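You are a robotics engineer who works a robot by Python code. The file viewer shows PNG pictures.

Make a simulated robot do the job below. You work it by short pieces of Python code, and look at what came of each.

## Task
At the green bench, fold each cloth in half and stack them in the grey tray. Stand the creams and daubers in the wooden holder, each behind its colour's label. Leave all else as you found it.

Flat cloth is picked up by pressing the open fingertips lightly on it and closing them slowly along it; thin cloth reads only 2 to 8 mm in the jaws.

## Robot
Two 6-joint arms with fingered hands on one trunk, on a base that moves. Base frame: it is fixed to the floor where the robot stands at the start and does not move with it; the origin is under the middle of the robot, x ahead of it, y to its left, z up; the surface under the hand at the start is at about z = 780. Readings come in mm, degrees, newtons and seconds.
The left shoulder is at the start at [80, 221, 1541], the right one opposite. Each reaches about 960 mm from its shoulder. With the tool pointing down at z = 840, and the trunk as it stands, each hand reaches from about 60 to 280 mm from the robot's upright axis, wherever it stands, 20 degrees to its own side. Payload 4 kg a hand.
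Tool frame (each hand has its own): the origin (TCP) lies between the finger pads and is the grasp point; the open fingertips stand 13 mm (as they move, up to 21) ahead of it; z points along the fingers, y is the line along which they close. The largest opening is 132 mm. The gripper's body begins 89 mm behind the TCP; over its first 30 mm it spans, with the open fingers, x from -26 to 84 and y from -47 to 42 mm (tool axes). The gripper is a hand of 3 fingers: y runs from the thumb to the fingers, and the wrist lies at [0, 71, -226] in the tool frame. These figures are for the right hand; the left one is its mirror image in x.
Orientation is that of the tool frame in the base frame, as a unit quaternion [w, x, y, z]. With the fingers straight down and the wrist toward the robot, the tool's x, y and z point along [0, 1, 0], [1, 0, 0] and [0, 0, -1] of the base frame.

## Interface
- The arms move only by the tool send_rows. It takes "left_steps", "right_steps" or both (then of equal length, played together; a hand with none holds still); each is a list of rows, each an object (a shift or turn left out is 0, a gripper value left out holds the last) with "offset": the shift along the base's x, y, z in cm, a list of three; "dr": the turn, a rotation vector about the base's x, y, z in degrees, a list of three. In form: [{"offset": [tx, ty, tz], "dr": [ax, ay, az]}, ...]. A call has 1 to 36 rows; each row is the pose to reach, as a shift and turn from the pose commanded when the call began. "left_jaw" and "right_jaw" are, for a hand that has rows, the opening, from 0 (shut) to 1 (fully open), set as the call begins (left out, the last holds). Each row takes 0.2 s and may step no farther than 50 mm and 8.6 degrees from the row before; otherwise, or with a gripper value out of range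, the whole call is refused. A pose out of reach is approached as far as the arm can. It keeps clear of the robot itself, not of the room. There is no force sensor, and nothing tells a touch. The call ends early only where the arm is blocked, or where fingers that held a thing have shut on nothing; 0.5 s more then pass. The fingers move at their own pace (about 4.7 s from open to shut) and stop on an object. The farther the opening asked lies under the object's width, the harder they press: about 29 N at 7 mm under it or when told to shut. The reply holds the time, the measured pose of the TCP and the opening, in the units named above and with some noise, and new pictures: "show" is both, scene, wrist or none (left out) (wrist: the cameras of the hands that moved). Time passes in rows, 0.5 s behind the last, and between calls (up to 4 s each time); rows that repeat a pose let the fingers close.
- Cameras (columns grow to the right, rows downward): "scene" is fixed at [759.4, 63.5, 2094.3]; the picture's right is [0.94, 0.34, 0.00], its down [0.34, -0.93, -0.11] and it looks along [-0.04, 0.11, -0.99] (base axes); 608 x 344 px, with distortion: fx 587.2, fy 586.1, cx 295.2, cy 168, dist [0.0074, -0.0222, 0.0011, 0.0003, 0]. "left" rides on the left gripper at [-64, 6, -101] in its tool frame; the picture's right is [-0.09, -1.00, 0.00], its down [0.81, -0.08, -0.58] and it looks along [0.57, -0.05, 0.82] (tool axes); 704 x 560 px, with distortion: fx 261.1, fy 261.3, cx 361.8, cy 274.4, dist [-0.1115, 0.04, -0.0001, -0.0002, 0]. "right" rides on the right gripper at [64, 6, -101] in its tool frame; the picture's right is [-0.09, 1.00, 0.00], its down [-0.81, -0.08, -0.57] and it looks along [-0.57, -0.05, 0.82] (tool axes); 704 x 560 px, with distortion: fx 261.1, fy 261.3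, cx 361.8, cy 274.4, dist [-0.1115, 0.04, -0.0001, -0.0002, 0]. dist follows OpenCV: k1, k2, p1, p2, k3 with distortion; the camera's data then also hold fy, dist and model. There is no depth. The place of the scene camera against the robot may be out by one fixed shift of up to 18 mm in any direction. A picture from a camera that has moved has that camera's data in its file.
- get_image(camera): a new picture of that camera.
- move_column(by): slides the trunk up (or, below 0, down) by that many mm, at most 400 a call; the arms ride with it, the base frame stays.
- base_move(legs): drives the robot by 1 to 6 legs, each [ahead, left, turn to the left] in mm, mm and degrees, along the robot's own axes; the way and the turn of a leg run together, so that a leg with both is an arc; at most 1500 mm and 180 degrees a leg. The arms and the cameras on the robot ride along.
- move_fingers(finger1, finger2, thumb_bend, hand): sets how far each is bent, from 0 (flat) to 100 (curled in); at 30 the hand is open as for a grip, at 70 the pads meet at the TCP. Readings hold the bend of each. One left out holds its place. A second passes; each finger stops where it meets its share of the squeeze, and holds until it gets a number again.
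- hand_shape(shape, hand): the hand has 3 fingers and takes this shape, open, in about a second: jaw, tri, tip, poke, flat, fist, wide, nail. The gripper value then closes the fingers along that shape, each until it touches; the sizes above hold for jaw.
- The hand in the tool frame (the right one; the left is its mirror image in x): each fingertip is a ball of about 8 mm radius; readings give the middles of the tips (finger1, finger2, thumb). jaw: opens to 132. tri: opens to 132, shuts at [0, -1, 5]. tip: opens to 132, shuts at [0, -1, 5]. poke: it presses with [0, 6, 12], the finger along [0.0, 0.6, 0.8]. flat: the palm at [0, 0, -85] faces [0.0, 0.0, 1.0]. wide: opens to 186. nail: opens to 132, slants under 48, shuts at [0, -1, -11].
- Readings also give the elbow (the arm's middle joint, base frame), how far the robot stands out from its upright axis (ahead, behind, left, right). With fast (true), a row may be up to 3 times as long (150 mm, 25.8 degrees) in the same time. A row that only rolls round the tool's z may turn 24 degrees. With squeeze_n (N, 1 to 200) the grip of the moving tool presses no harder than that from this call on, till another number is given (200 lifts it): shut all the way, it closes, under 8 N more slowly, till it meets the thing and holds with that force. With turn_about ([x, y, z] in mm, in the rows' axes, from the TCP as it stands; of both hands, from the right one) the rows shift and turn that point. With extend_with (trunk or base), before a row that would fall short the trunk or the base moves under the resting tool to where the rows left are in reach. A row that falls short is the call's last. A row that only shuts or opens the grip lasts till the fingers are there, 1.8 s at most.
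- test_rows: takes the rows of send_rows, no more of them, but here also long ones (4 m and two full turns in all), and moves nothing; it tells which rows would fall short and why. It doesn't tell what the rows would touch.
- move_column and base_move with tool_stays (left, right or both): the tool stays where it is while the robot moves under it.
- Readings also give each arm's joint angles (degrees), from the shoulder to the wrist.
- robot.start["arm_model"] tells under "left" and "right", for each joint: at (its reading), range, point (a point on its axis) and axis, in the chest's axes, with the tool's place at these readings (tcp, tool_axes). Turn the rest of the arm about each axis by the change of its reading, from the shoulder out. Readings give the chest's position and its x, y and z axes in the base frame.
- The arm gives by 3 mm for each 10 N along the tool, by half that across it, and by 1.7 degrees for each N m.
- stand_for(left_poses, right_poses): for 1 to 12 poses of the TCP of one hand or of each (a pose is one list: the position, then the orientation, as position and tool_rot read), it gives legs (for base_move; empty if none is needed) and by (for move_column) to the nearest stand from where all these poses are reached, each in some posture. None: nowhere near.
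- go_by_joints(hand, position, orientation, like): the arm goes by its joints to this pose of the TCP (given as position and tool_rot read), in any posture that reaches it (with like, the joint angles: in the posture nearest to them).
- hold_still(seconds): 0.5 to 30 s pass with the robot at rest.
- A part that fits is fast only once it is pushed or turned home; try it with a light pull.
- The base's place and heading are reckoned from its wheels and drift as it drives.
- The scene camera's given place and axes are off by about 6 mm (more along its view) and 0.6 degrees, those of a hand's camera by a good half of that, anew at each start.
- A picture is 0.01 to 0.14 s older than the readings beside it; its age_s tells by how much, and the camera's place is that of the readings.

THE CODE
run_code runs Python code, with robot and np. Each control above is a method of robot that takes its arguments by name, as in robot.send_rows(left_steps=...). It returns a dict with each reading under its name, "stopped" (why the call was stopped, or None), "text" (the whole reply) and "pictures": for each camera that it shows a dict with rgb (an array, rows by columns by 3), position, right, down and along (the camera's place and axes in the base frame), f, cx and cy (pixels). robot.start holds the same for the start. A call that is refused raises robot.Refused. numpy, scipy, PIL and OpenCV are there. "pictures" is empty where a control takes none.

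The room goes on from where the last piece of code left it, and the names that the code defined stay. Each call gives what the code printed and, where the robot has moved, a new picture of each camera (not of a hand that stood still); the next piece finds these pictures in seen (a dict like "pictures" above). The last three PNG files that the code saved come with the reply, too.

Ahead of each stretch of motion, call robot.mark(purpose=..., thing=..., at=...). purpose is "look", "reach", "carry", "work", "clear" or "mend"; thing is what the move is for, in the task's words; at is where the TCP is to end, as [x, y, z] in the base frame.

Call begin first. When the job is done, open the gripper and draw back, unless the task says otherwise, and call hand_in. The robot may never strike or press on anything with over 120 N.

Request:
begin()

```text
The code runs in /workdir/runs/start0.
time: 0.0
left_position: [541.0, 412.5, 900.0]
left_tool_rot: [0.0, 0.706, 0.708, -0.001]
left_width: 131.9
left_shape: jaw
left_bend: [30.0, 30.0, 30.0]
left_fingertips: [[-12.5, 73.2, 5.6], [11.8, 73.4, 5.7], [0.3, -74.9, 3.6]]
left_joint angles: [19.9, 33.9, 0.0, 41.4, -13.6, -113.0, -20.8]
left_elbow: [306.0, 303.0, 1251.0]
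right_position: [557.8, -106.2, 900.5]
right_tool_rot: [0.003, 0.707, 0.707, 0.001]
right_width: 131.9
right_shape: jaw
right_bend: [30.0, 30.0, 30.0]
right_fingertips: [[12.1, 73.5, 5.2], [-11.9, 73.8, 5.0], [0.4, -75.6, 3.9]]
right_joint angles: [-11.9, 32.1, 0.0, 44.7, 8.3, -115.5, 12.9]
right_elbow: [306.0, -173.0, 1244.0]
trunk travel left (down, up): [-794.0, 46.0]
robot x, y, heading: [2.2, 3.5, 0.0]
stands out: [690.0, 290.0, 460.0, 300.0]
chest position: [5.0, 1.3, 1541.1]
chest axes: [[1.0, 0.0, -0.0032], [0.0, 1.0, -0.0008], [0.0032, 0.0008, 1.0]]
at 0 s; pictures: scene, right, left
```

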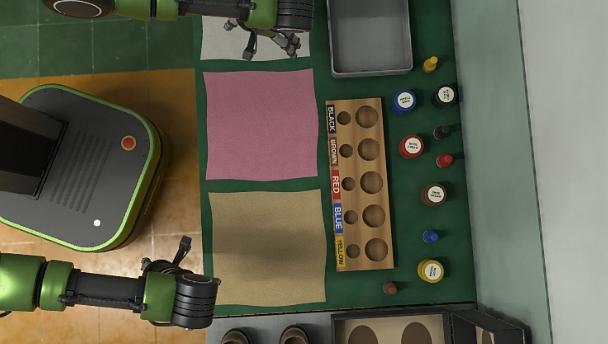

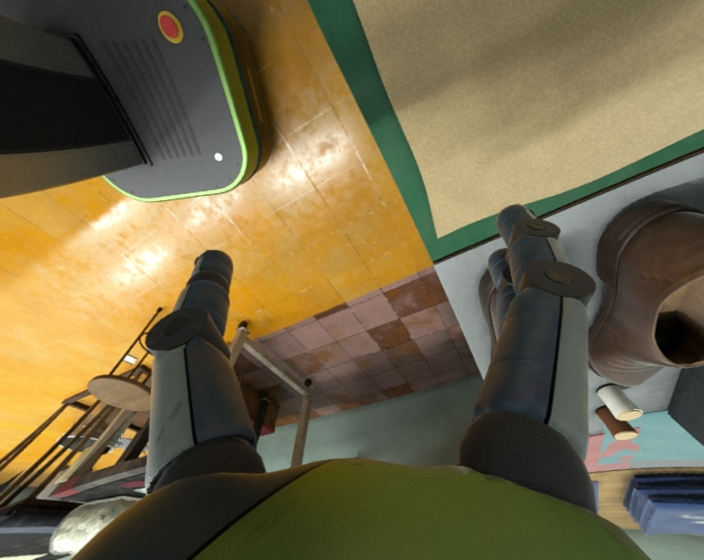

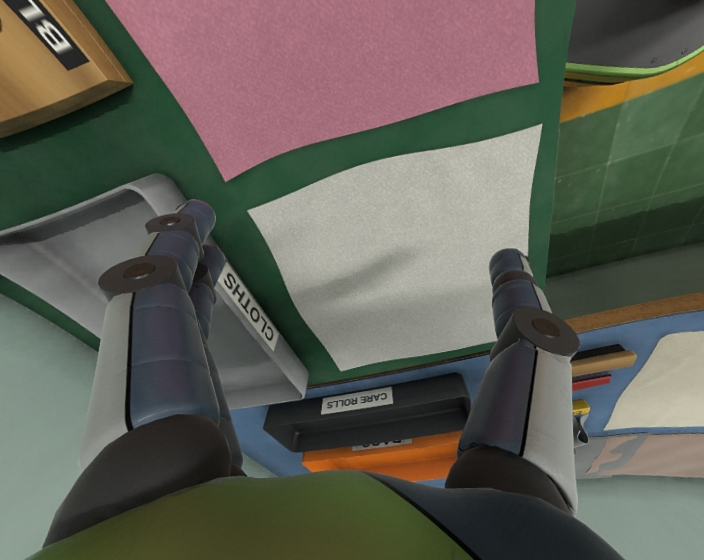

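```python
from PIL import Image
import cv2, json
st=robot.start
print([k for k in st.keys()])
for k,p in st['pictures'].items():
    print(k,{a:(b if a!='rgb' else b.shape) for a,b in p.items()})
print(st['arm_model'])
im=st['pictures']['scene']['rgb']
Image.fromarray(im).resize((608*3,344*3),Image.LANCZOS).save('s0.png')
Image.fromarray(im[40:320,300:490]).resize((190*5,280*5),Image.LANCZOS).save('s1.png')
```

```text
['stopped', 'text', 'time', 'left_position', 'left_tool_rot', 'left_width', 'left_shape', 'left_bend', 'left_fingertips', 'left_joint angles', 'left_elbow', 'right_position', 'right_tool_rot', 'right_width', 'right_shape', 'right_bend', 'right_fingertips', 'right_joint angles', 'right_elbow', 'trunk travel left (down, up)', 'robot x, y, heading', 'stands out', 'chest position', 'chest axes', 'pictures', 'arm_model']
scene {'position': array([ 759.4,   63.5, 2094.3]), 'right': array([0.9406, 0.3394, 0.    ]), 'down': array([ 0.3372, -0.9347, -0.112 ]), 'along': array([-0.038 ,  0.1054, -0.9937]), 'f': 587.2, 'cx': 295.2, 'cy': 168.0, 'fy': 586.1, 'dist': array([ 0.0074, -0.0222,  0.0011,  0.0003,  0.    ]), 'model': 'radial', 'age_s': 0.017, 'rgb': (344, 608, 3)}
right {'position': array([ 563.5,  -41.2, 1001.1]), 'right': array([ 0.9957, -0.092 ,  0.0047]), 'down': array([-0.0778, -0.8132,  0.5767]), 'along': array([-0.0492, -0.5747, -0.8169]), 'f': 261.1, 'cx': 361.8, 'cy': 274.4, 'fy': 261.3, 'dist': array([-1.115e-01,  4.000e-02, -1.000e-04, -2.000e-04,  0.000e+00]), 'model': 'radial', 'age_s': 0.024, 'rgb': (560, 704, 3)}
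left {'position': array([ 547.1,  347.7, 1001.3]), 'right': array([-0.9954, -0.0962,  0.0026]), 'down': array([-0.0773,  0.8148,  0.5746]), 'along': array([-0.0574,  0.5718, -0.8184]), 'f': 261.1, 'cx': 361.8, 'cy': 274.4, 'fy': 261.3, 'dist': array([-1.115e-01,  4.000e-02, -1.000e-04, -2.000e-04,  0.000e+00]), 'model': 'radial', 'age_s': 0.043, 'rgb': (560, 704, 3)}
{'left': {'at': [19.89, 33.9, 0.0, 41.44, -13.61, -112.96, -20.83], 'range': [[-107.0, 107.0], [-66.0, 124.0], [0.0, 0.0], [2.0, 147.0], [-164.0, 164.0], [-115.0, 115.0], [-172.0, 172.0]], 'point': [[74.7, 219.5, 104.2], [75.0, 219.5, 0.6], [134.3, 241.0, -92.6], [302.3, 301.7, -288.7], [393.0, 334.5, -352.8], [604.8, 411.1, -410.9], [560.0, 411.0, -464.7]], 'axis': [[-0.0032, -0.0008, 1.0], [0.3403, -0.9403, 0.0003], [0.0, 0.0, 0.0], [0.3403, -0.9403, 0.0003], [-0.9105, -0.3294, 0.2498], [0.2755, -0.934, -0.2275], [0.6391, 0.0011, 0.7691]], 'slides': [False, False, False, False, False, False, False], 'tcp': [535.1, 411.0, -636.8], 'tool_axes': [[-0.0021, 1.0, 0.0003], [1.0, 0.0021, 0.0048], [0.0048, 0.0003, -1.0]]}, 'right': {'at': [-11.88, 32.07, 0.0, 44.72, 8.26, -115.47, 12.9], 'range': [[-107.0, 107.0], [-66.0, 124.0], [0.0, 0.0], [2.0, 147.0], [-164.0, 164.0], [-115.0, 115.0], [-172.0, 172.0]], 'point': [[74.7, -222.2, 103.8], [75.0, -222.1, 0.2], [133.8, -209.7, -94.9], [302.3, -174.3, -296.6], [398.3, -154.1, -358.3], [620.0, -107.4, -410.7], [575.6, -107.5, -464.8]], 'axis': [[0.0032, 0.0008, -1.0], [0.2059, -0.9786, -0.0002], [0.0, 0.0, 0.0], [0.2059, -0.9786, -0.0002], [0.9534, 0.2006, -0.2252], [0.1721, -0.9751, -0.1401], [-0.6337, -0.0006, -0.7736]], 'slides': [False, False, False, False, False, False, False], 'tcp': [552.0, -107.7, -637.1], 'tool_axes': [[0.0006, 1.0, -0.0013], [0.9999, -0.0006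, 0.0118], [0.0118, -0.0013, -0.9999]]}}
at 0 s; pictures: s0.png, s1.png
```

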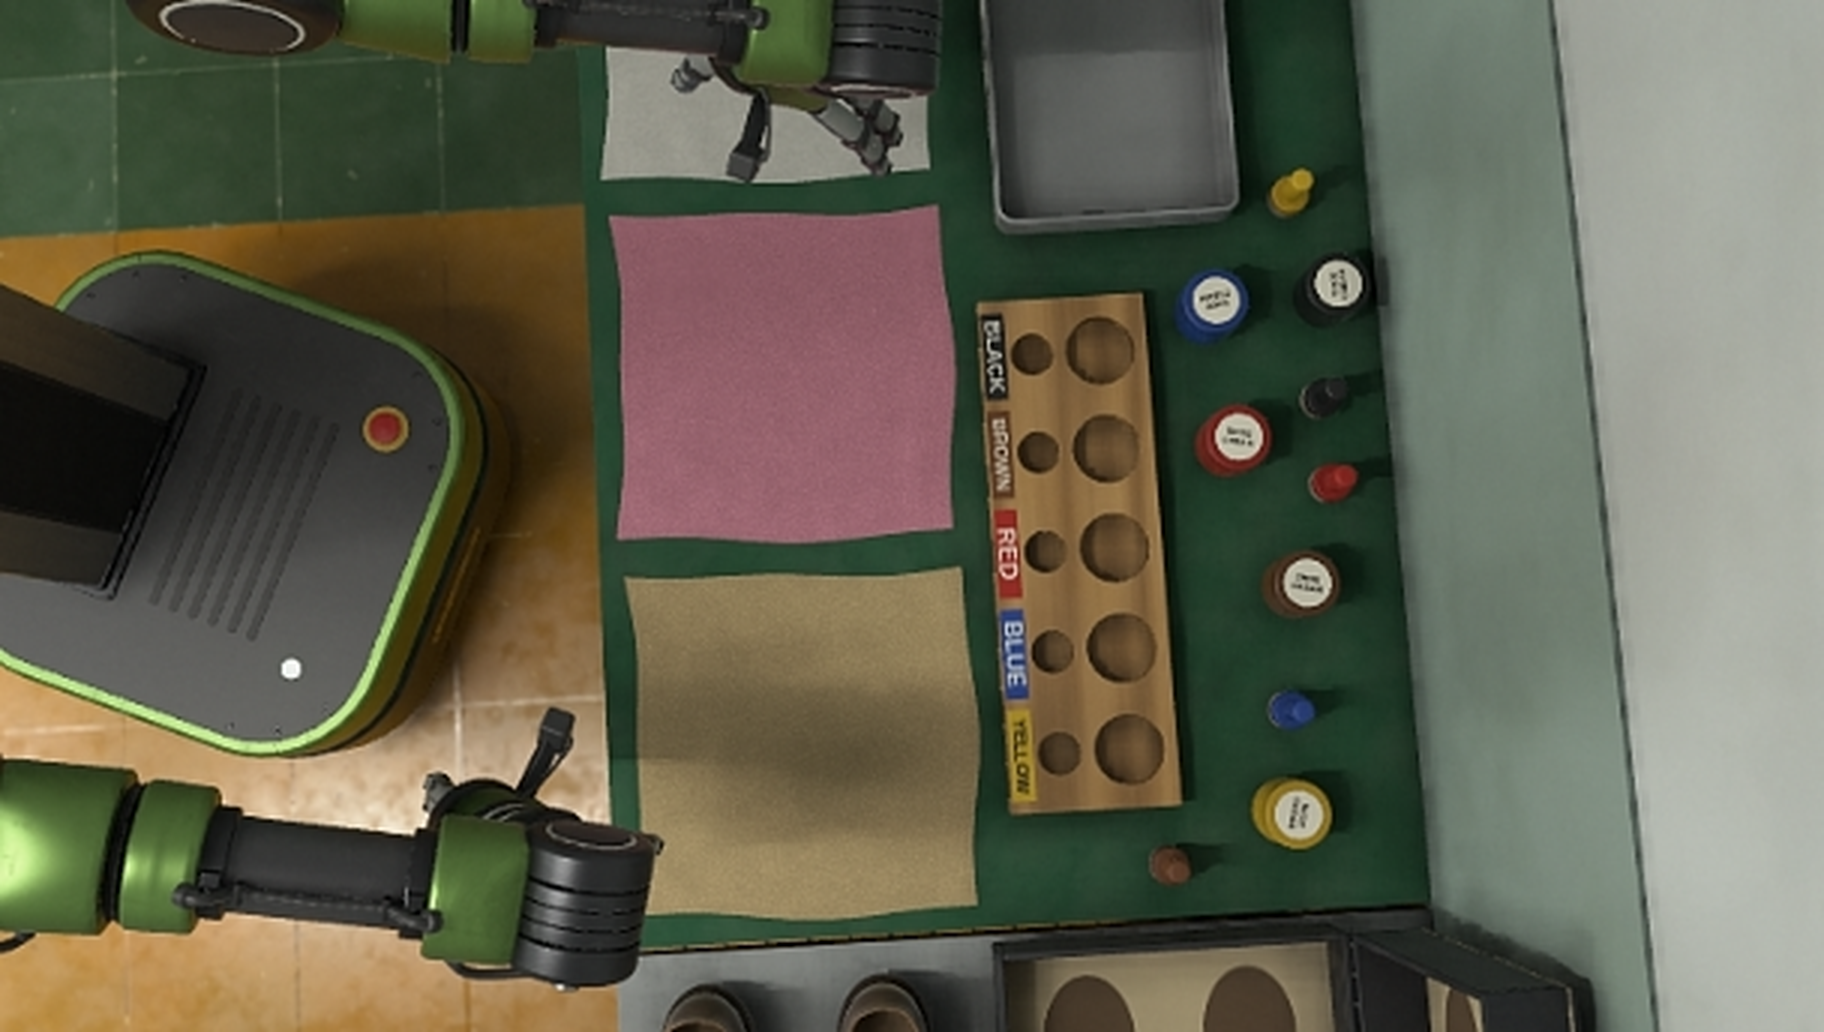

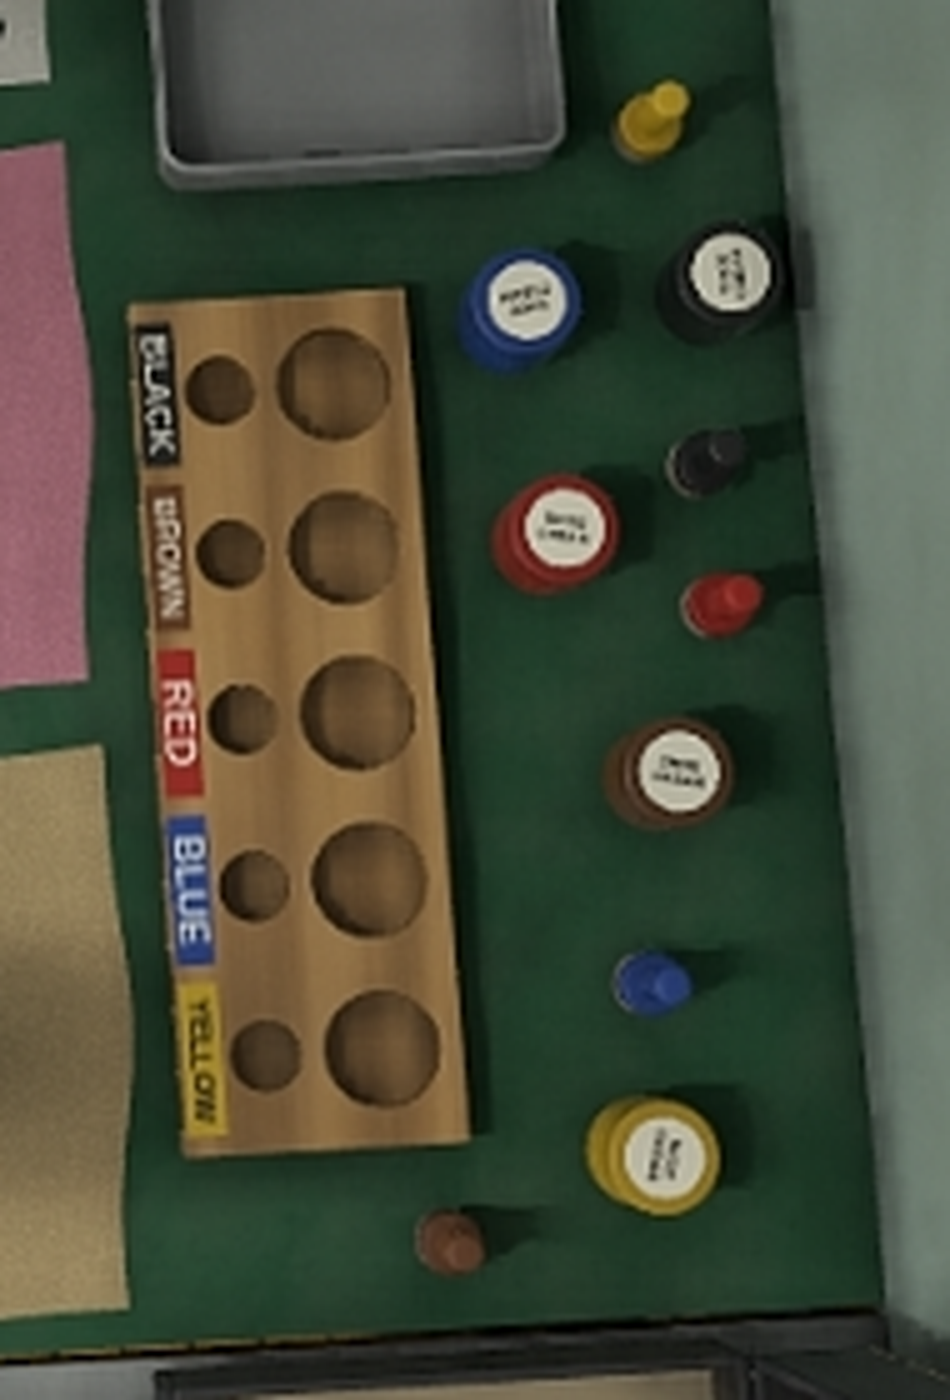

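```python
from scipy.spatial.transform import Rotation as Rot
np.set_printoptions(precision=1,suppress=True,linewidth=150)
def Kof(p): return np.array([[p['f'],0,p['cx']],[0,p['fy'],p['cy']],[0,0,1.]])
def Rof(p): return np.array([p['right'],p['down'],p['along']],float)
def ray(p,uv):
    uv=np.array(uv,float).reshape(-1,1,2)
    n=cv2.undistortPointsIter(uv,Kof(p),np.array(p['dist'],float),None,None,(cv2.TERM_CRITERIA_COUNT|cv2.TERM_CRITERIA_EPS,100,1e-9)).reshape(-1,2)
    d=np.c_[n,np.ones(len(n))]@Rof(p)
    return d/np.linalg.norm(d,axis=1)[:,None]
def onz(p,uv,z):
    d=ray(p,uv);o=np.array(p['position'],float)
    t=(z-o[2])/d[:,2]
    return (o+d*t[:,None]).squeeze()
def proj(p,P):
    P=np.array(P,float).reshape(-1,3)
    c=(P-np.array(p['position']))@Rof(p).T
    uv,_=cv2.projectPoints(c.reshape(-1,1,3),np.zeros(3),np.zeros(3),Kof(p),np.array(p['dist'],float))
    return uv.reshape(-1,2).squeeze()
def tri(obs):
    A=np.zeros((3,3));b=np.zeros(3)
    for p,uv in obs:
        d=ray(p,uv)[0];M=np.eye(3)-np.outer(d,d);A+=M;b+=M@np.array(p['position'])
    X=np.linalg.solve(A,b)
    return X,[float(np.linalg.norm(np.cross(ray(p,uv)[0],X-np.array(p['position'])))) for p,uv in obs]
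S0=st['pictures']['scene'];L0=st['pictures']['left'];R0=st['pictures']['right']
def s3(u,v): return ((u+.5)/3-.5,(v+.5)/3-.5)
pts={'pinkNL':s3(609,216),'pinkFL':s3(938,205),'pinkFR':s3(952,527),'pinkNR':s3(617,539),
'tanNL':s3(624,576),'tanFL':s3(961,567),'tanFR':s3(977,905),'whNR':s3(601,179),'whFR':s3(930,169),
'benchN1':s3(579,50),'benchN2':s3(611,830),'benchF1':s3(1352,30),'benchF2':s3(1430,905),'benchR':s3(650,950)}
for k,v in pts.items(): print(k,onz(S0,v,780))
print('left cam')
lp={'pinkNL':(539,82),'pinkFL':(226,182),'whNR':(542,124),'whFR':(248,211),'whFL':(341,371)}
for k,v in lp.items():
    print(k,onz(L0,v,780), tri([(L0,v),(S0,pts[k])]) if k in pts else '')
print(onz(R0,(437,238),780),onz(R0,(433,263),780))
Image.fromarray(L0['rgb']).resize((1408,1120),Image.LANCZOS).save('l0.png')
Image.fromarray(R0['rgb']).resize((1408,1120),Image.LANCZOS).save('r0.png')
```

```text
pinkNL [433.7 340.6 780. ]
pinkFL [667.5 434.1 780. ]
pinkFR [760.9 203.9 780. ]
pinkNR [527.9 110.2 780. ]
tanNL [542.7  86.  780. ]
tanFL [777.3 177.8 780. ]
tanFR [871.4 -52.  780. ]
whNR [417.5 365.8 780. ]
whFR [652.2 458.8 780. ]
benchN1 [364.8 456.  780. ]
benchN2 [600.3 -92.3 780. ]
benchF1 [922.1 674.2 780. ]
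benchF2 [1182.8   60.6  780. ]
benchR [ 657.8 -163.4  780. ]
left cam
pinkNL [420.8 322.  780. ] (array([447.2, 328.9, 829.1]), [1.8602038257219906, 1.860203825722011])
pinkFL [656.6 417.2 780. ] (array([666.8, 431.4, 760.7]), [7.851367168800225, 7.851367168800288])
whNR [405.8 347.1 780. ] (array([432.3, 350.9, 826.6]), [4.650350696987206, 4.650350696987223])
whFR [640.7 442.4 780. ] (array([651.6, 460.6, 752.7]), [6.273724362403269, 6.273724362403098])
whFL [544.9 672.8 780. ] 
[ 625.6 -161.3  780. ] [ 623.5 -189.5  780. ]
at 0 s; pictures: l0.png, r0.png
```

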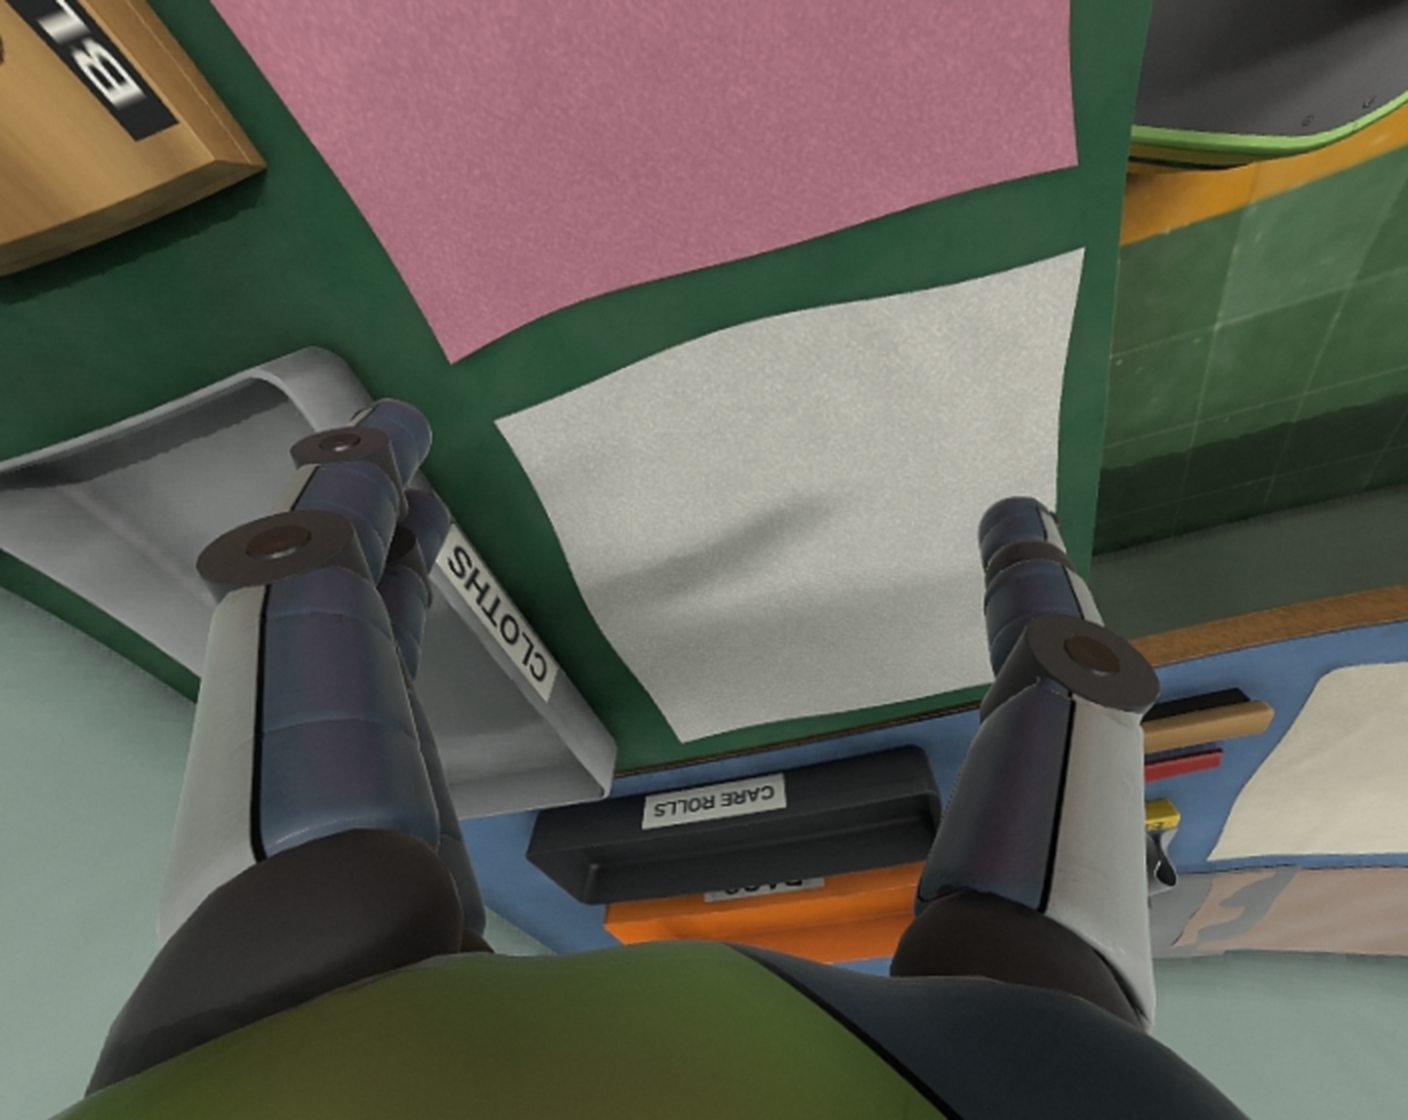

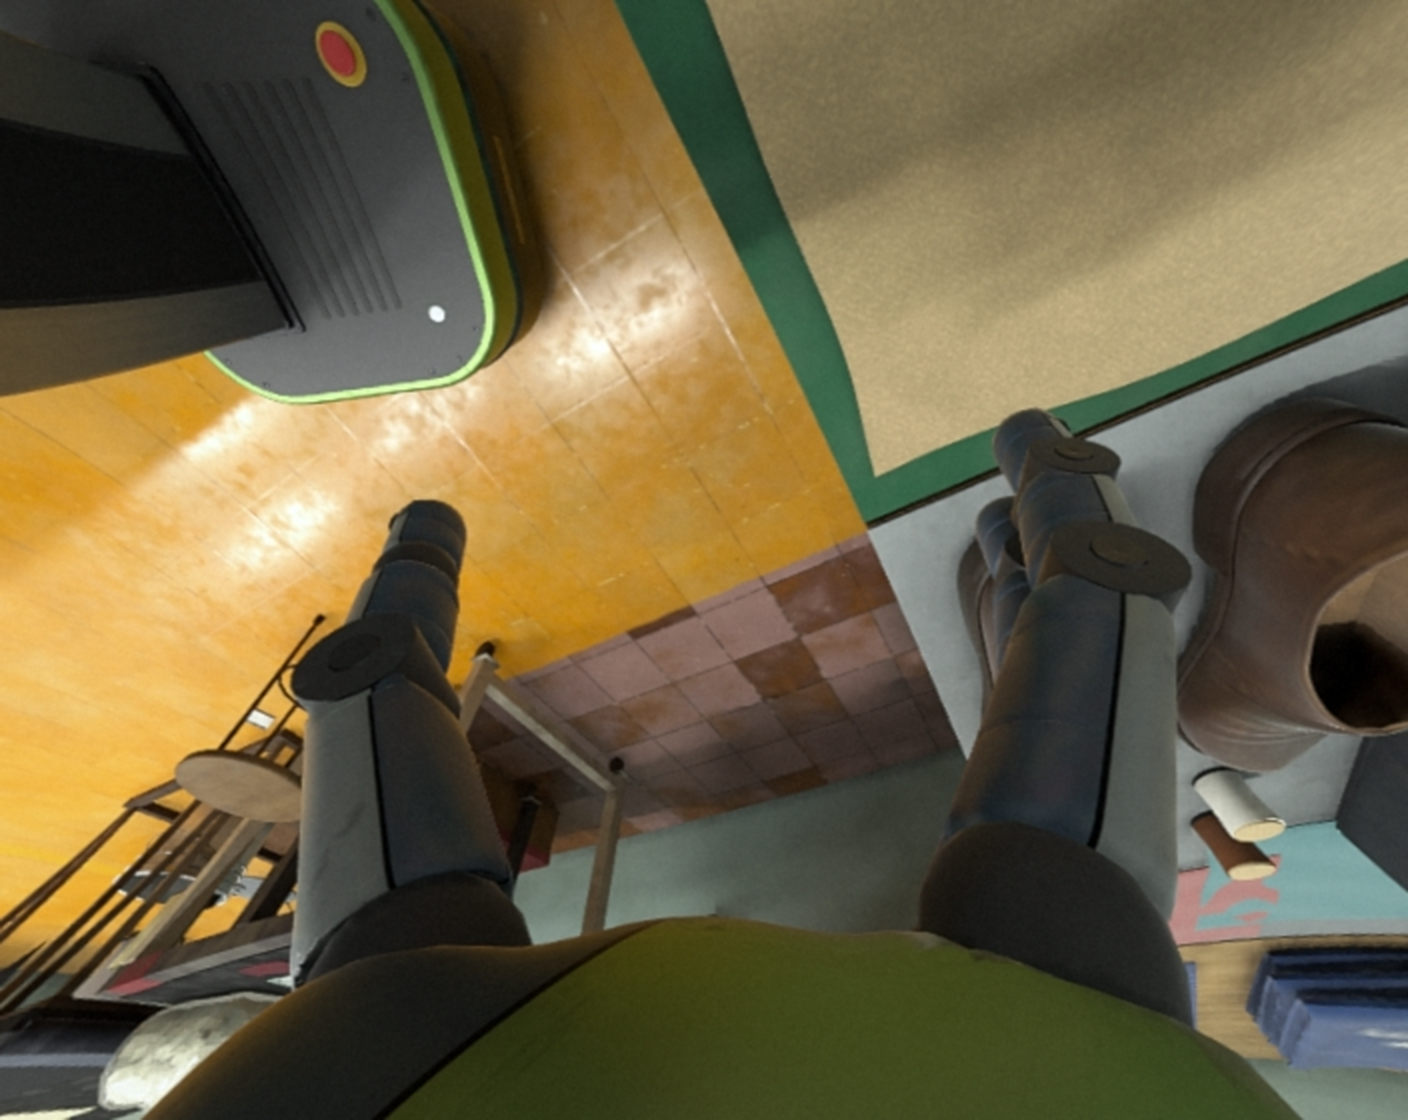

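```python
TH=np.radians(23.0)
U=np.array([np.cos(TH),np.sin(TH),0]);V=np.array([-np.sin(TH),np.cos(TH),0]);Z=np.array([0,0,1.])
RB=np.c_[U,V,Z]
def B(u,v,z): return RB@np.array([u,v,z],float)
def toB(P): return np.array(P,float)@RB
def rect(p,z,u0,u1,v0,v1,s=2.0,grid=50,name=None,marks=None):
    # picture: up = +u, left = +v
    us=u1-np.arange(int((u1-u0)*s))/s; vs=v1-np.arange(int((v1-v0)*s))/s
    uu,vv=np.meshgrid(us,vs,indexing='ij')
    P=uu[...,None]*U+vv[...,None]*V+z*Z
    c=(P-np.array(p['position']))@Rof(p).T
    x=c[...,0]/c[...,2];y=c[...,1]/c[...,2];r2=x*x+y*y;k=p['dist']
    f=1+k[0]*r2+k[1]*r2*r2
    xd=x*f+2*k[2]*x*y+k[3]*(r2+2*x*x);yd=y*f+k[2]*(r2+2*y*y)+2*k[3]*x*y
    mx=(p['f']*xd+p['cx']);my=(p['fy']*yd+p['cy']);mx[c[...,2]<=0]=-10
    o=cv2.remap(p['rgb'],mx.astype(np.float32),my.astype(np.float32),cv2.INTER_CUBIC)
    o=np.ascontiguousarray(o)
    if grid:
        g=o.copy()
        for u in range(int(np.ceil(u0/grid)*grid),int(u1),grid):
            r=int(round((u1-u)*s));cv2.line(g,(0,r),(o.shape[1],r),(0,255,255),1)
        for v in range(int(np.ceil(v0/grid)*grid),int(v1)+1,grid):
            r=int(round((v1-v)*s));cv2.line(g,(r,0),(r,o.shape[0]),(0,255,255),1)
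        o=cv2.addWeighted(o,.7,g,.3,0)
        for u in range(int(np.ceil(u0/grid)*grid),int(u1),grid):
            cv2.putText(o,str(u),(2,int((u1-u)*s)-2),0,.4,(0,255,255),1)
        for v in range(int(np.ceil(v0/grid)*grid),int(v1)+1,grid):
            cv2.putText(o,str(v),(int((v1-v)*s)+2,12),0,.4,(0,255,255),1)
    for m in marks or []:
        cc=(int(round((v1-m[1])*s*16)),int(round((u1-m[0])*s*16)))
        cv2.circle(o,cc,int((m[2] if len(m)>2 else 1.5)*s*16),(255,0,255),1,cv2.LINE_AA,4)
    if name: Image.fromarray(o).save(name)
    return o
rect(S0,780,450,1150,-500,350,1.6,name='a.png')
rect(L0,780,450,1150,-100,550,1.6,name='b.png')
rect(R0,780,450,950,-550,-100,1.6,name='c.png');
```

```text
at 0 s; pictures: a.png, b.png, c.png
```

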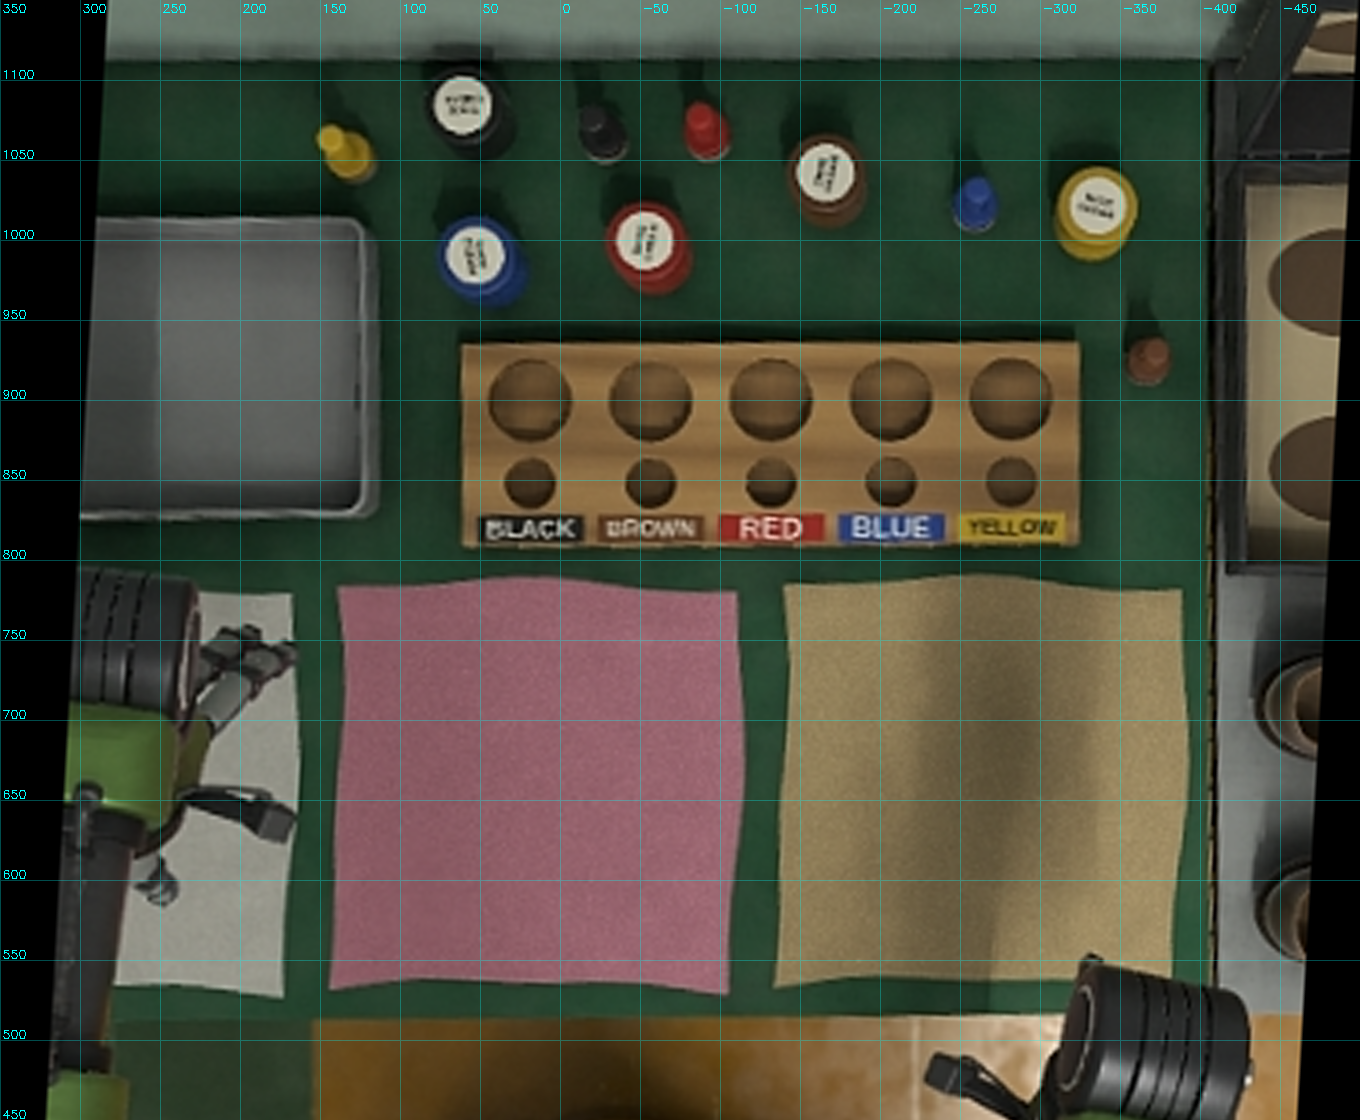

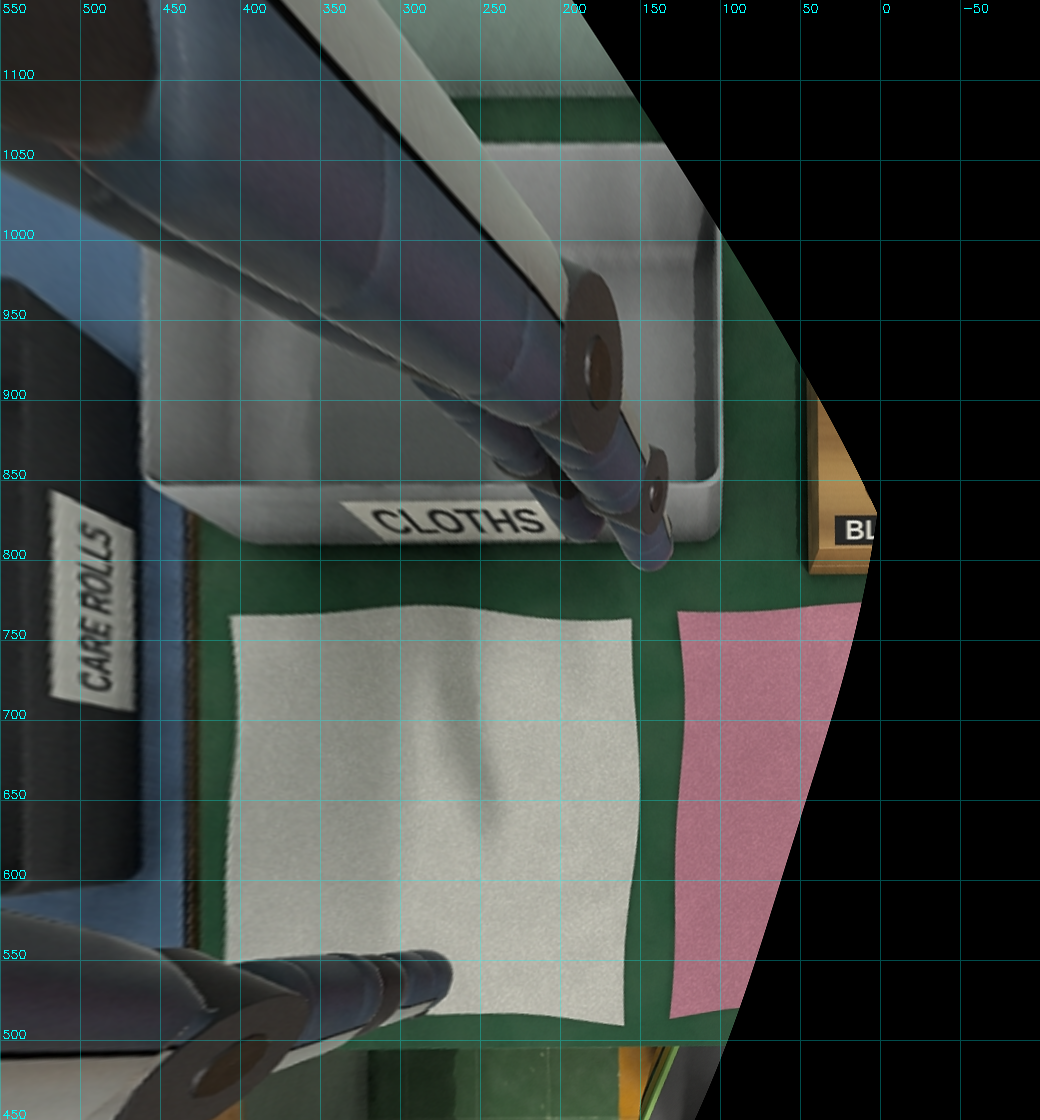

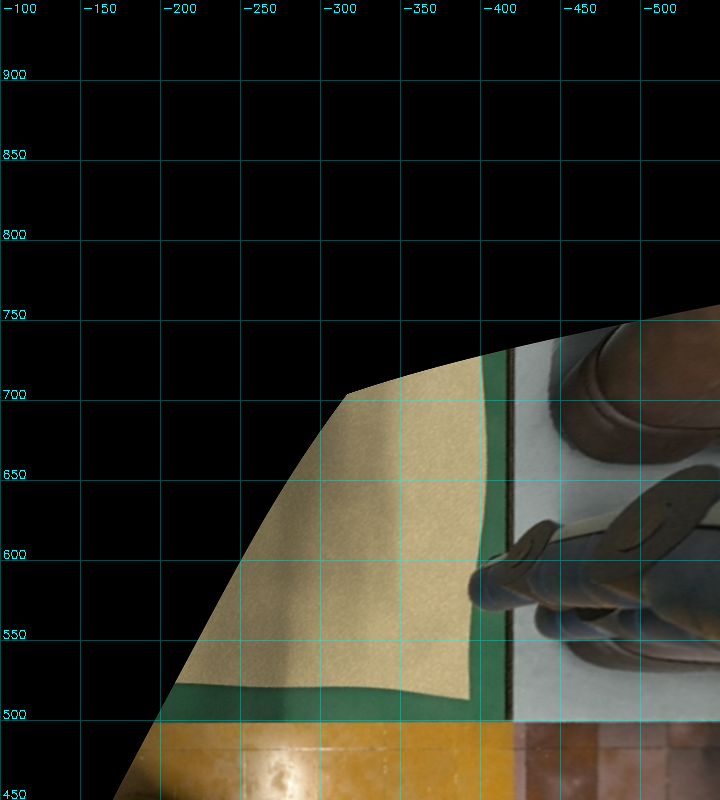

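```python
from scipy.optimize import least_squares
AM=st['arm_model']
def fk(side,q,full=False):
    m=AM[side];R=np.eye(3);t=np.zeros(3);ptsj=[]
    for i in range(7):
        ptsj.append(R@np.array(m['point'][i])+t)
        a=np.array(m['axis'][i])
        if np.linalg.norm(a)<.5: continue
        a=a/np.linalg.norm(a);p=np.array(m['point'][i])
        Ri=Rot.from_rotvec(a*np.radians(q[i]-m['at'][i])).as_matrix()
        t=R@(p-Ri@p)+t;R=R@Ri
    P=R@np.array(m['tcp'])+t;Rt=R@np.array(m['tool_axes']).T
    return (P,Rt,ptsj) if full else (P,Rt)
IDX=[0,1,3,4,5,6]
def ik(side,P,Rt,q0=None,lim=True):
    m=AM[side];q0=np.array(m['at'] if q0 is None else q0,float)
    lo=np.array([m['range'][i][0] for i in IDX])-(0 if lim else 100);hi=np.array([m['range'][i][1] for i in IDX])+(0 if lim else 100)
    def f(x):
        q=np.zeros(7);q[IDX]=x;p,R=fk(side,q)
        return np.r_[p-P,200*Rot.from_matrix(R@Rt.T).as_rotvec()]
    r=least_squares(f,np.clip(q0[IDX],lo+.01,hi-.01),bounds=(lo,hi))
    q=np.zeros(7);q[IDX]=r.x
    return q,np.linalg.norm(r.fun)
RD=np.array([[0,1,0],[1,0,0],[0,0,-1.]]).T
def Rl(yaw=0,tilt=0,roll=0):
    # in bench/robot-aligned axes: yaw about z, then tilt (fingers toward +u), roll (fingers toward +v)
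    return Rot.from_euler('x',roll,degrees=True).as_matrix()@Rot.from_euler('y',-tilt,degrees=True).as_matrix()@Rot.from_euler('z',yaw,degrees=True).as_matrix()@RD
print(Rl(0,20)[:,2],Rl(0,0,20)[:,2])
for cz in (1541,1400,1300,1200):
  for (yaw,tilt) in ((0,0),(0,15),(0,30),(90,0),(-90,0),(90,30),(-90,30),(160,0),(-160,0)):
    out=[]
    for x in range(300,1001,50):
        best=None
        for q0 in (None,[0,30,0,60,0,-60,yaw],[0,30,0,60,0,-60,-yaw]):
            q,e=ik('right',np.array([x,-150,795-cz]),Rl(yaw,tilt),q0)
            if e<1: best=q;break
        out.append('%4d'%x if best is not None else '   .')
    print(cz,yaw,tilt,' '.join(out))
```

```text
[ 0.3  0.  -0.9] [ 0.   0.3 -0.9]
1541 0 0  300  350  400  450  500    .    .    .    .    .    .    .    .    .    .
1541 0 15  300  350  400  450  500  550    .    .    .    .    .    .    .    .    .
1541 0 30  300  350  400  450  500  550  600    .    .    .    .    .    .    .    .
1541 90 0  300  350  400  450  500  550    .    .    .    .    .    .    .    .    .
1541 -90 0  300  350  400  450  500  550    .    .    .    .    .    .    .    .    .
1541 90 30  300  350  400  450  500  550  600    .    .    .    .    .    .    .    .
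1541 -90 30  300  350  400  450  500  550  600  650    .    .    .    .    .    .    .
1541 160 0  300  350  400  450  500  550  600    .    .    .    .    .    .    .    .
1541 -160 0    .  350  400  450  500  550  600    .    .    .    .    .    .    .    .
1400 0 0    .    .    .    .    .    .  600    .    .    .    .    .    .    .    .
1400 0 15    .    .    .    .    .    .  600  650    .    .    .    .    .    .    .
1400 0 30  300  350  400  450  500  550  600  650  700    .    .    .    .    .    .
1400 90 0  300  350  400  450  500  550  600  650    .    .    .    .    .    .    .
1400 -90 0  300  350  400  450  500  550  600  650    .    .    .    .    .    .    .
1400 90 30  300  350  400  450  500  550  600  650  700  750    .    .    .    .    .
1400 -90 30  300  350  400  450  500  550  600  650  700  750    .    .    .    .    .
1400 160 0  300  350  400  450  500  550  600  650  700    .    .    .    .    .    .
1400 -160 0    .  350  400  450  500  550  600  650  700  750    .    .    .    .    .
1300 0 0    .    .    .    .    .    .    .    .    .    .    .    .    .    .    .
1300 0 15    .    .    .    .    .    .    .    .  700    .    .    .    .    .    .
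1300 0 30    .    .    .    .    .    .    .  650  700  750    .    .    .    .    .
1300 90 0    .    .    .    .    .  550  600  650  700    .    .    .    .    .    .
1300 -90 0  300  350  400  450  500  550  600  650  700    .    .    .    .    .    .
1300 90 30  300  350  400  450  500  550  600  650  700  750  800    .    .    .    .
1300 -90 30  300  350  400  450  500  550  600  650  700  750  800    .    .    .    .
1300 160 0  300  350  400  450  500  550  600  650  700  750  800    .    .    .    .
1300 -160 0    .    .  400  450  500  550  600  650  700  750  800    .    .    .    .
1200 0 0    .    .    .    .    .    .    .    .    .    .    .    .    .    .    .
1200 0 15    .    .    .    .    .    .    .    .    .    .    .    .    .    .    .
1200 0 30    .    .    .    .    .    .    .    .    .    .  800    .    .    .    .
1200 90 0    .    .    .    .    .    .    .    .  700  750    .    .    .    .    .
1200 -90 0    .    .    .    .    .  550  600  650  700  750    .    .    .    .    .
1200 90 30    .    .  400  450  500  550  600  650  700  750  800  850    .    .    .
1200 -90 30    .    .  400  450  500  550  600  650  700  750  800  850    .    .    .
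1200 160 0    .  350  400  450  500  550  600  650  700  750  800    .    .    .    .
1200 -160 0    .    .    .  450  500  550  600  650  700  750  800    .    .    .    .
at 0 s; pictures: none, as the robot has not moved
```

```python
for cz in (1400,1330,1270):
  print('chest',cz)
  for (x,z,tilt) in ((455,880,0),(455,795,0),(455,930,0),(600,930,15),(775,920,25),(775,900,0),(680,805,25),(740,805,0),(740,805,-10)):
    for y in (-100,-130):
      q,e=ik('right',np.array([x,y,z-cz]),Rl(180,tilt),[-10,30,0,60,0,-30,-160],lim=False)
      q2,e2=ik('right',np.array([x,y,z-cz]),Rl(180,tilt),[-10,30,0,60,0,-30,160],lim=False)
      print((x,y,z,tilt),q[IDX],round(e,1),q2[IDX],round(e2,1))
print(fk('right',[0,30,0,60,0,-30,90])[1])
# base
X,e=tri([(dict(S0,position=S0['position']+B(-17,-11,0)),s3(385,429)),(R0,(170.5,26.5))]);print('estop',X,e)
X,e=tri([(dict(S0,position=S0['position']+B(-17,-11,0)),s3(291,668)),(R0,(218,157))]);print('lamp',X,e)
for uv in ((250,85),(260,120),(260,150),(243,120),(246,160)):
    print([onz(R0,uv,z) for z in (100,200,X[2])])
```

```text
chest 1400
(455, -100, 880, 0) [ -21.6   -6.2  116.2  -14.3  -72.7 -158.8] 0.0 [-21.6  -6.2 116.2 -14.3 -72.7 201.2] 0.0
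(455, -130, 880, 0) [ -16.6   -7.7  117.7  -11.2  -71.7 -163.6] 0.0 [-16.6  -7.7 117.7 -11.2 -71.7 196.4] 0.0
(455, -100, 795, 0) [ -21.6   -7.7  103.4  -16.   -58.9 -154.7] 0.0 [-21.6  -7.7 103.4 -16.  -58.9 205.3] 0.0
(455, -130, 795, 0) [ -16.6   -9.2  104.8  -12.6  -57.6 -160.3] 0.0 [-16.6  -9.2 104.8 -12.6 -57.6 199.7] 0.0
(455, -100, 930, 0) [ -21.6   -3.7  122.4  -13.8  -81.2 -161. ] 0.0 [-21.6  -3.7 122.4 -13.8 -81.2 199. ] 0.0
(455, -130, 930, 0) [ -16.6   -5.2  124.   -10.7  -80.3 -165.3] 0.0 [-16.6  -5.2 124.  -10.7 -80.3 194.7] 0.0
(600, -100, 930, 15) [ -17.1    7.3  105.1  -16.1  -59.8 -161.7] 0.0 [-17.1   7.3 105.1 -16.1 -59.8 198.3] 0.0
(600, -130, 930, 15) [ -13.     6.1  106.6  -12.4  -59.2 -166. ] 0.0 [-13.    6.1 106.6 -12.4 -59.2 194. ] 0.0
(775, -100, 920, 25) [ -12.7   27.9   69.4  -20.5  -34.8 -157.5] 0.0 [-12.7  27.9  69.4 -20.5 -34.8 202.5] 0.0
(775, -130, 920, 25) [  -9.7   26.9   71.1  -15.6  -34.5 -162.9] 0.0 [ -9.7  26.9  71.1 -15.6 -34.5 197.1] 0.0
(775, -100, 900, 0) [ -11.    46.8   41.5   -9.3  -49.4 -165.5] 0.0 [-11.   46.8  41.5  -9.3 -49.4 194.5] 0.0
(775, -130, 900, 0) [  -8.3   45.3   44.3   -7.   -50.3 -169.2] 0.0 [ -8.3  45.3  44.3  -7.  -50.3 190.8] 0.0
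(680, -100, 805, 25) [ -15.3   13.2   72.1  -34.2  -25.3 -141.8] 0.0 [-15.3  13.2  72.1 -34.2 -25.3 218.2] 0.0
(680, -130, 805, 25) [ -11.7   12.    73.7  -27.1  -23.8 -149.9] 0.0 [-11.7  12.   73.7 -27.1 -23.8 210.1] 0.0
(740, -100, 805, 0) [ -11.6   43.3   31.7  -12.6  -36.5 -160.9] 0.0 [-11.6  43.3  31.7 -12.6 -36.5 199.1] 0.0
(740, -130, 805, 0) [  -8.8   41.3   35.6   -9.3  -37.8 -165.9] 0.0 [ -8.8  41.3  35.6  -9.3 -37.8 194.1] 0.0
(740, -100, 805, -10) [ -10.9   54.3   12.1   -9.4  -34.8 -162.8] 14.0 [-10.9  54.3  12.1  -9.4 -34.8 197.2] 14.0
(740, -130, 805, -10) [  -8.2   54.3   12.1   -7.2  -34.9 -167. ] 10.8 [ -8.2  54.3  12.1  -7.2 -34.9 193. ] 10.8
chest 1330
(455, -100, 880, 0) [ -21.6   -2.4  124.7  -13.7  -84.7 -161.8] 0.0 [-21.6  -2.4 124.7 -13.7 -84.7 198.2] 0.0
(455, -130, 880, 0) [ -16.6   -3.8  126.2  -10.6  -83.9 -166. ] 0.0 [-16.6  -3.8 126.2 -10.6 -83.9 194. ] 0.0
(455, -100, 795, 0) [ -21.6   -6.7  114.1  -14.5  -70.3 -158.1] 0.0 [-21.6  -6.7 114.1 -14.5 -70.3 201.9] 0.0
(455, -130, 795, 0) [ -16.6   -8.2  115.6  -11.3  -69.2 -163. ] 0.0 [-16.6  -8.2 115.6 -11.3 -69.2 197. ] 0.0
(455, -100, 930, 0) [ -21.6    1.9  129.5  -13.7  -93.6 -164. ] 0.0 [-21.6   1.9 129.5 -13.7 -93.6 196. ] 0.0
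(455, -130, 930, 0) [ -16.6    0.5  131.1  -10.6  -93.  -167.7] 0.0 [-16.6   0.5 131.1 -10.6 -93.  192.3] 0.0
(600, -100, 930, 15) [ -17.1   11.3  112.5  -14.7  -70.8 -165.1] 0.0 [-17.1  11.3 112.5 -14.7 -70.8 194.9] 0.0
(600, -130, 930, 15) [ -13.    10.2  113.9  -11.3  -70.4 -168.6] 0.0 [-13.   10.2 113.9 -11.3 -70.4 191.4] 0.0
(775, -100, 920, 25) [ -12.7   29.3   78.9  -16.4  -45.2 -162.8] 0.0 [-12.7  29.3  78.9 -16.4 -45.2 197.2] 0.0
(775, -130, 920, 25) [  -9.7   28.4   80.5  -12.4  -45.  -167. ] 0.0 [ -9.7  28.4  80.5 -12.4 -45.  193. ] 0.0
(775, -100, 900, 0) [ -11.    46.3   54.2   -8.   -61.5 -167.7] 0.0 [-11.   46.3  54.2  -8.  -61.5 192.3] 0.0
(775, -130, 900, 0) [  -8.3   45.2   56.3   -6.1  -62.1 -170.8] 0.0 [ -8.3  45.2  56.3  -6.1 -62.1 189.2] 0.0
(680, -100, 805, 25) [ -15.3   12.3   85.1  -24.2  -35.8 -153.4] 0.0 [-15.3  12.3  85.1 -24.2 -35.8 206.6] 0.0
(680, -130, 805, 25) [ -11.7   11.2   86.6  -18.7  -34.9 -159.4] 0.0 [-11.7  11.2  86.6 -18.7 -34.9 200.6] 0.0
(740, -100, 805, 0) [ -11.6   38.5   52.5   -9.4  -52.2 -165.2] 0.0 [-11.6  38.5  52.5  -9.4 -52.2 194.8] 0.0
(740, -130, 805, 0) [  -8.8   37.3   54.7   -7.1  -52.7 -168.9] 0.0 [ -8.8  37.3  54.7  -7.1 -52.7 191.1] 0.0
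(740, -100, 805, -10) [ -10.9   49.7   33.4   -6.7  -53.9 -166.6] 0.0 [-10.9  49.7  33.4  -6.7 -53.9 193.4] 0.0
(740, -130, 805, -10) [  -8.3   47.8   37.    -5.   -55.3 -170. ] 0.0 [ -8.3  47.8  37.   -5.  -55.3 190. ] 0.0
chest 1270
(455, -100, 880, 0) [ -21.6    2.9  130.4  -13.7  -95.4 -164.4] 0.0 [-21.6   2.9 130.4 -13.7 -95.4 195.6] 0.0
(455, -130, 880, 0) [ -16.6    1.6  132.   -10.6  -94.9 -168. ] 0.0 [-16.6   1.6 132.  -10.6 -94.9 192. ] 0.0
(455, -100, 795, 0) [ -21.6   -4.   121.9  -13.9  -80.3 -160.8] 0.0 [-21.6  -4.  121.9 -13.9 -80.3 199.2] 0.0
(455, -130, 795, 0) [ -16.6   -5.5  123.4  -10.8  -79.4 -165.1] 0.0 [-16.6  -5.5 123.4 -10.8 -79.4 194.9] 0.0
(455, -100, 930, 0) [ -21.6    8.8  133.9  -14.1 -104.5 -166.7] 0.0 [ -21.6    8.8  133.9  -14.1 -104.5  193.3] 0.0
(455, -130, 930, 0) [ -16.6    7.6  135.6  -10.9 -104.3 -169.9] 0.0 [ -16.6    7.6  135.6  -10.9 -104.3  190.1] 0.0
(600, -100, 930, 15) [ -17.1   16.3  117.1  -14.1  -80.1 -167.5] 0.0 [-17.1  16.3 117.1 -14.1 -80.1 192.5] 0.0
(600, -130, 930, 15) [ -13.    15.3  118.6  -10.8  -80.  -170.5] 0.0 [-13.   15.3 118.6 -10.8 -80.  189.5] 0.0
(775, -100, 920, 25) [ -12.7   32.1   84.7  -14.4  -53.4 -165.8] 0.0 [-12.7  32.1  84.7 -14.4 -53.4 194.2] 0.0
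(775, -130, 920, 25) [  -9.7   31.2   86.2  -10.9  -53.4 -169.3] 0.0 [ -9.7  31.2  86.2 -10.9 -53.4 190.7] 0.0
(775, -100, 900, 0) [ -11.    48.2   60.7   -7.5  -69.8 -168.9] 0.0 [-11.   48.2  60.7  -7.5 -69.8 191.1] 0.0
(775, -130, 900, 0) [  -8.3   47.2   62.6   -5.7  -70.4 -171.7] 0.0 [ -8.3  47.2  62.6  -5.7 -70.4 188.3] 0.0
(680, -100, 805, 25) [ -15.3   13.3   93.8  -19.9  -44.9 -159. ] 0.0 [-15.3  13.3  93.8 -19.9 -44.9 201. ] 0.0
(680, -130, 805, 25) [ -11.7   12.2   95.3  -15.3  -44.2 -163.9] 0.0 [-11.7  12.2  95.3 -15.3 -44.2 196.1] 0.0
(740, -100, 805, 0) [ -11.6   38.5   62.6   -8.4  -62.1 -167.1] 0.0 [-11.6  38.5  62.6  -8.4 -62.1 192.9] 0.0
(740, -130, 805, 0) [  -8.8   37.5   64.4   -6.4  -62.5 -170.3] 0.0 [ -8.8  37.5  64.4  -6.4 -62.5 189.7] 0.0
(740, -100, 805, -10) [ -10.9   47.3   47.9   -6.   -66.  -168.1] 0.0 [-10.9  47.3  47.9  -6.  -66.  191.9] 0.0
(740, -130, 805, -10) [  -8.3   46.1   50.2   -4.5  -66.8 -171.1] 0.0 [ -8.3  46.1  50.2  -4.5 -66.8 188.9] 0.0
[[ 0.5 -0.6  0.7]
 [-0.  -0.8 -0.6]
 [ 0.9  0.3 -0.4]]
estop [140.6 141.7 215.3] [1.9592314836910296, 1.9592314836910072]
lamp [ 143.5 -135.3  223.3] [3.5554095036952615, 3.5554095036953317]
[array([247.2,  27.7, 100. ]), array([282.3,  20.1, 200. ]), array([290.5,  18.3, 223.3])]
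[array([250.4, -65.4, 100. ]), array([285.1, -62.7, 200. ]), array([293.2, -62.1, 223.3])]
[array([ 225.4, -151.1,  100. ]), array([ 262.9, -138.9,  200. ]), array([ 271.6, -136.1,  223.3])]
[array([197.3, -58.7, 100. ]), array([238. , -56.7, 200. ]), array([247.4, -56.3, 223.3])]
[array([ 169.2, -175.8,  100. ]), array([ 212.9, -160.8,  200. ]), array([ 223.1, -157.3,  223.3])]
at 0 s; pictures: none, as the robot has not moved
```

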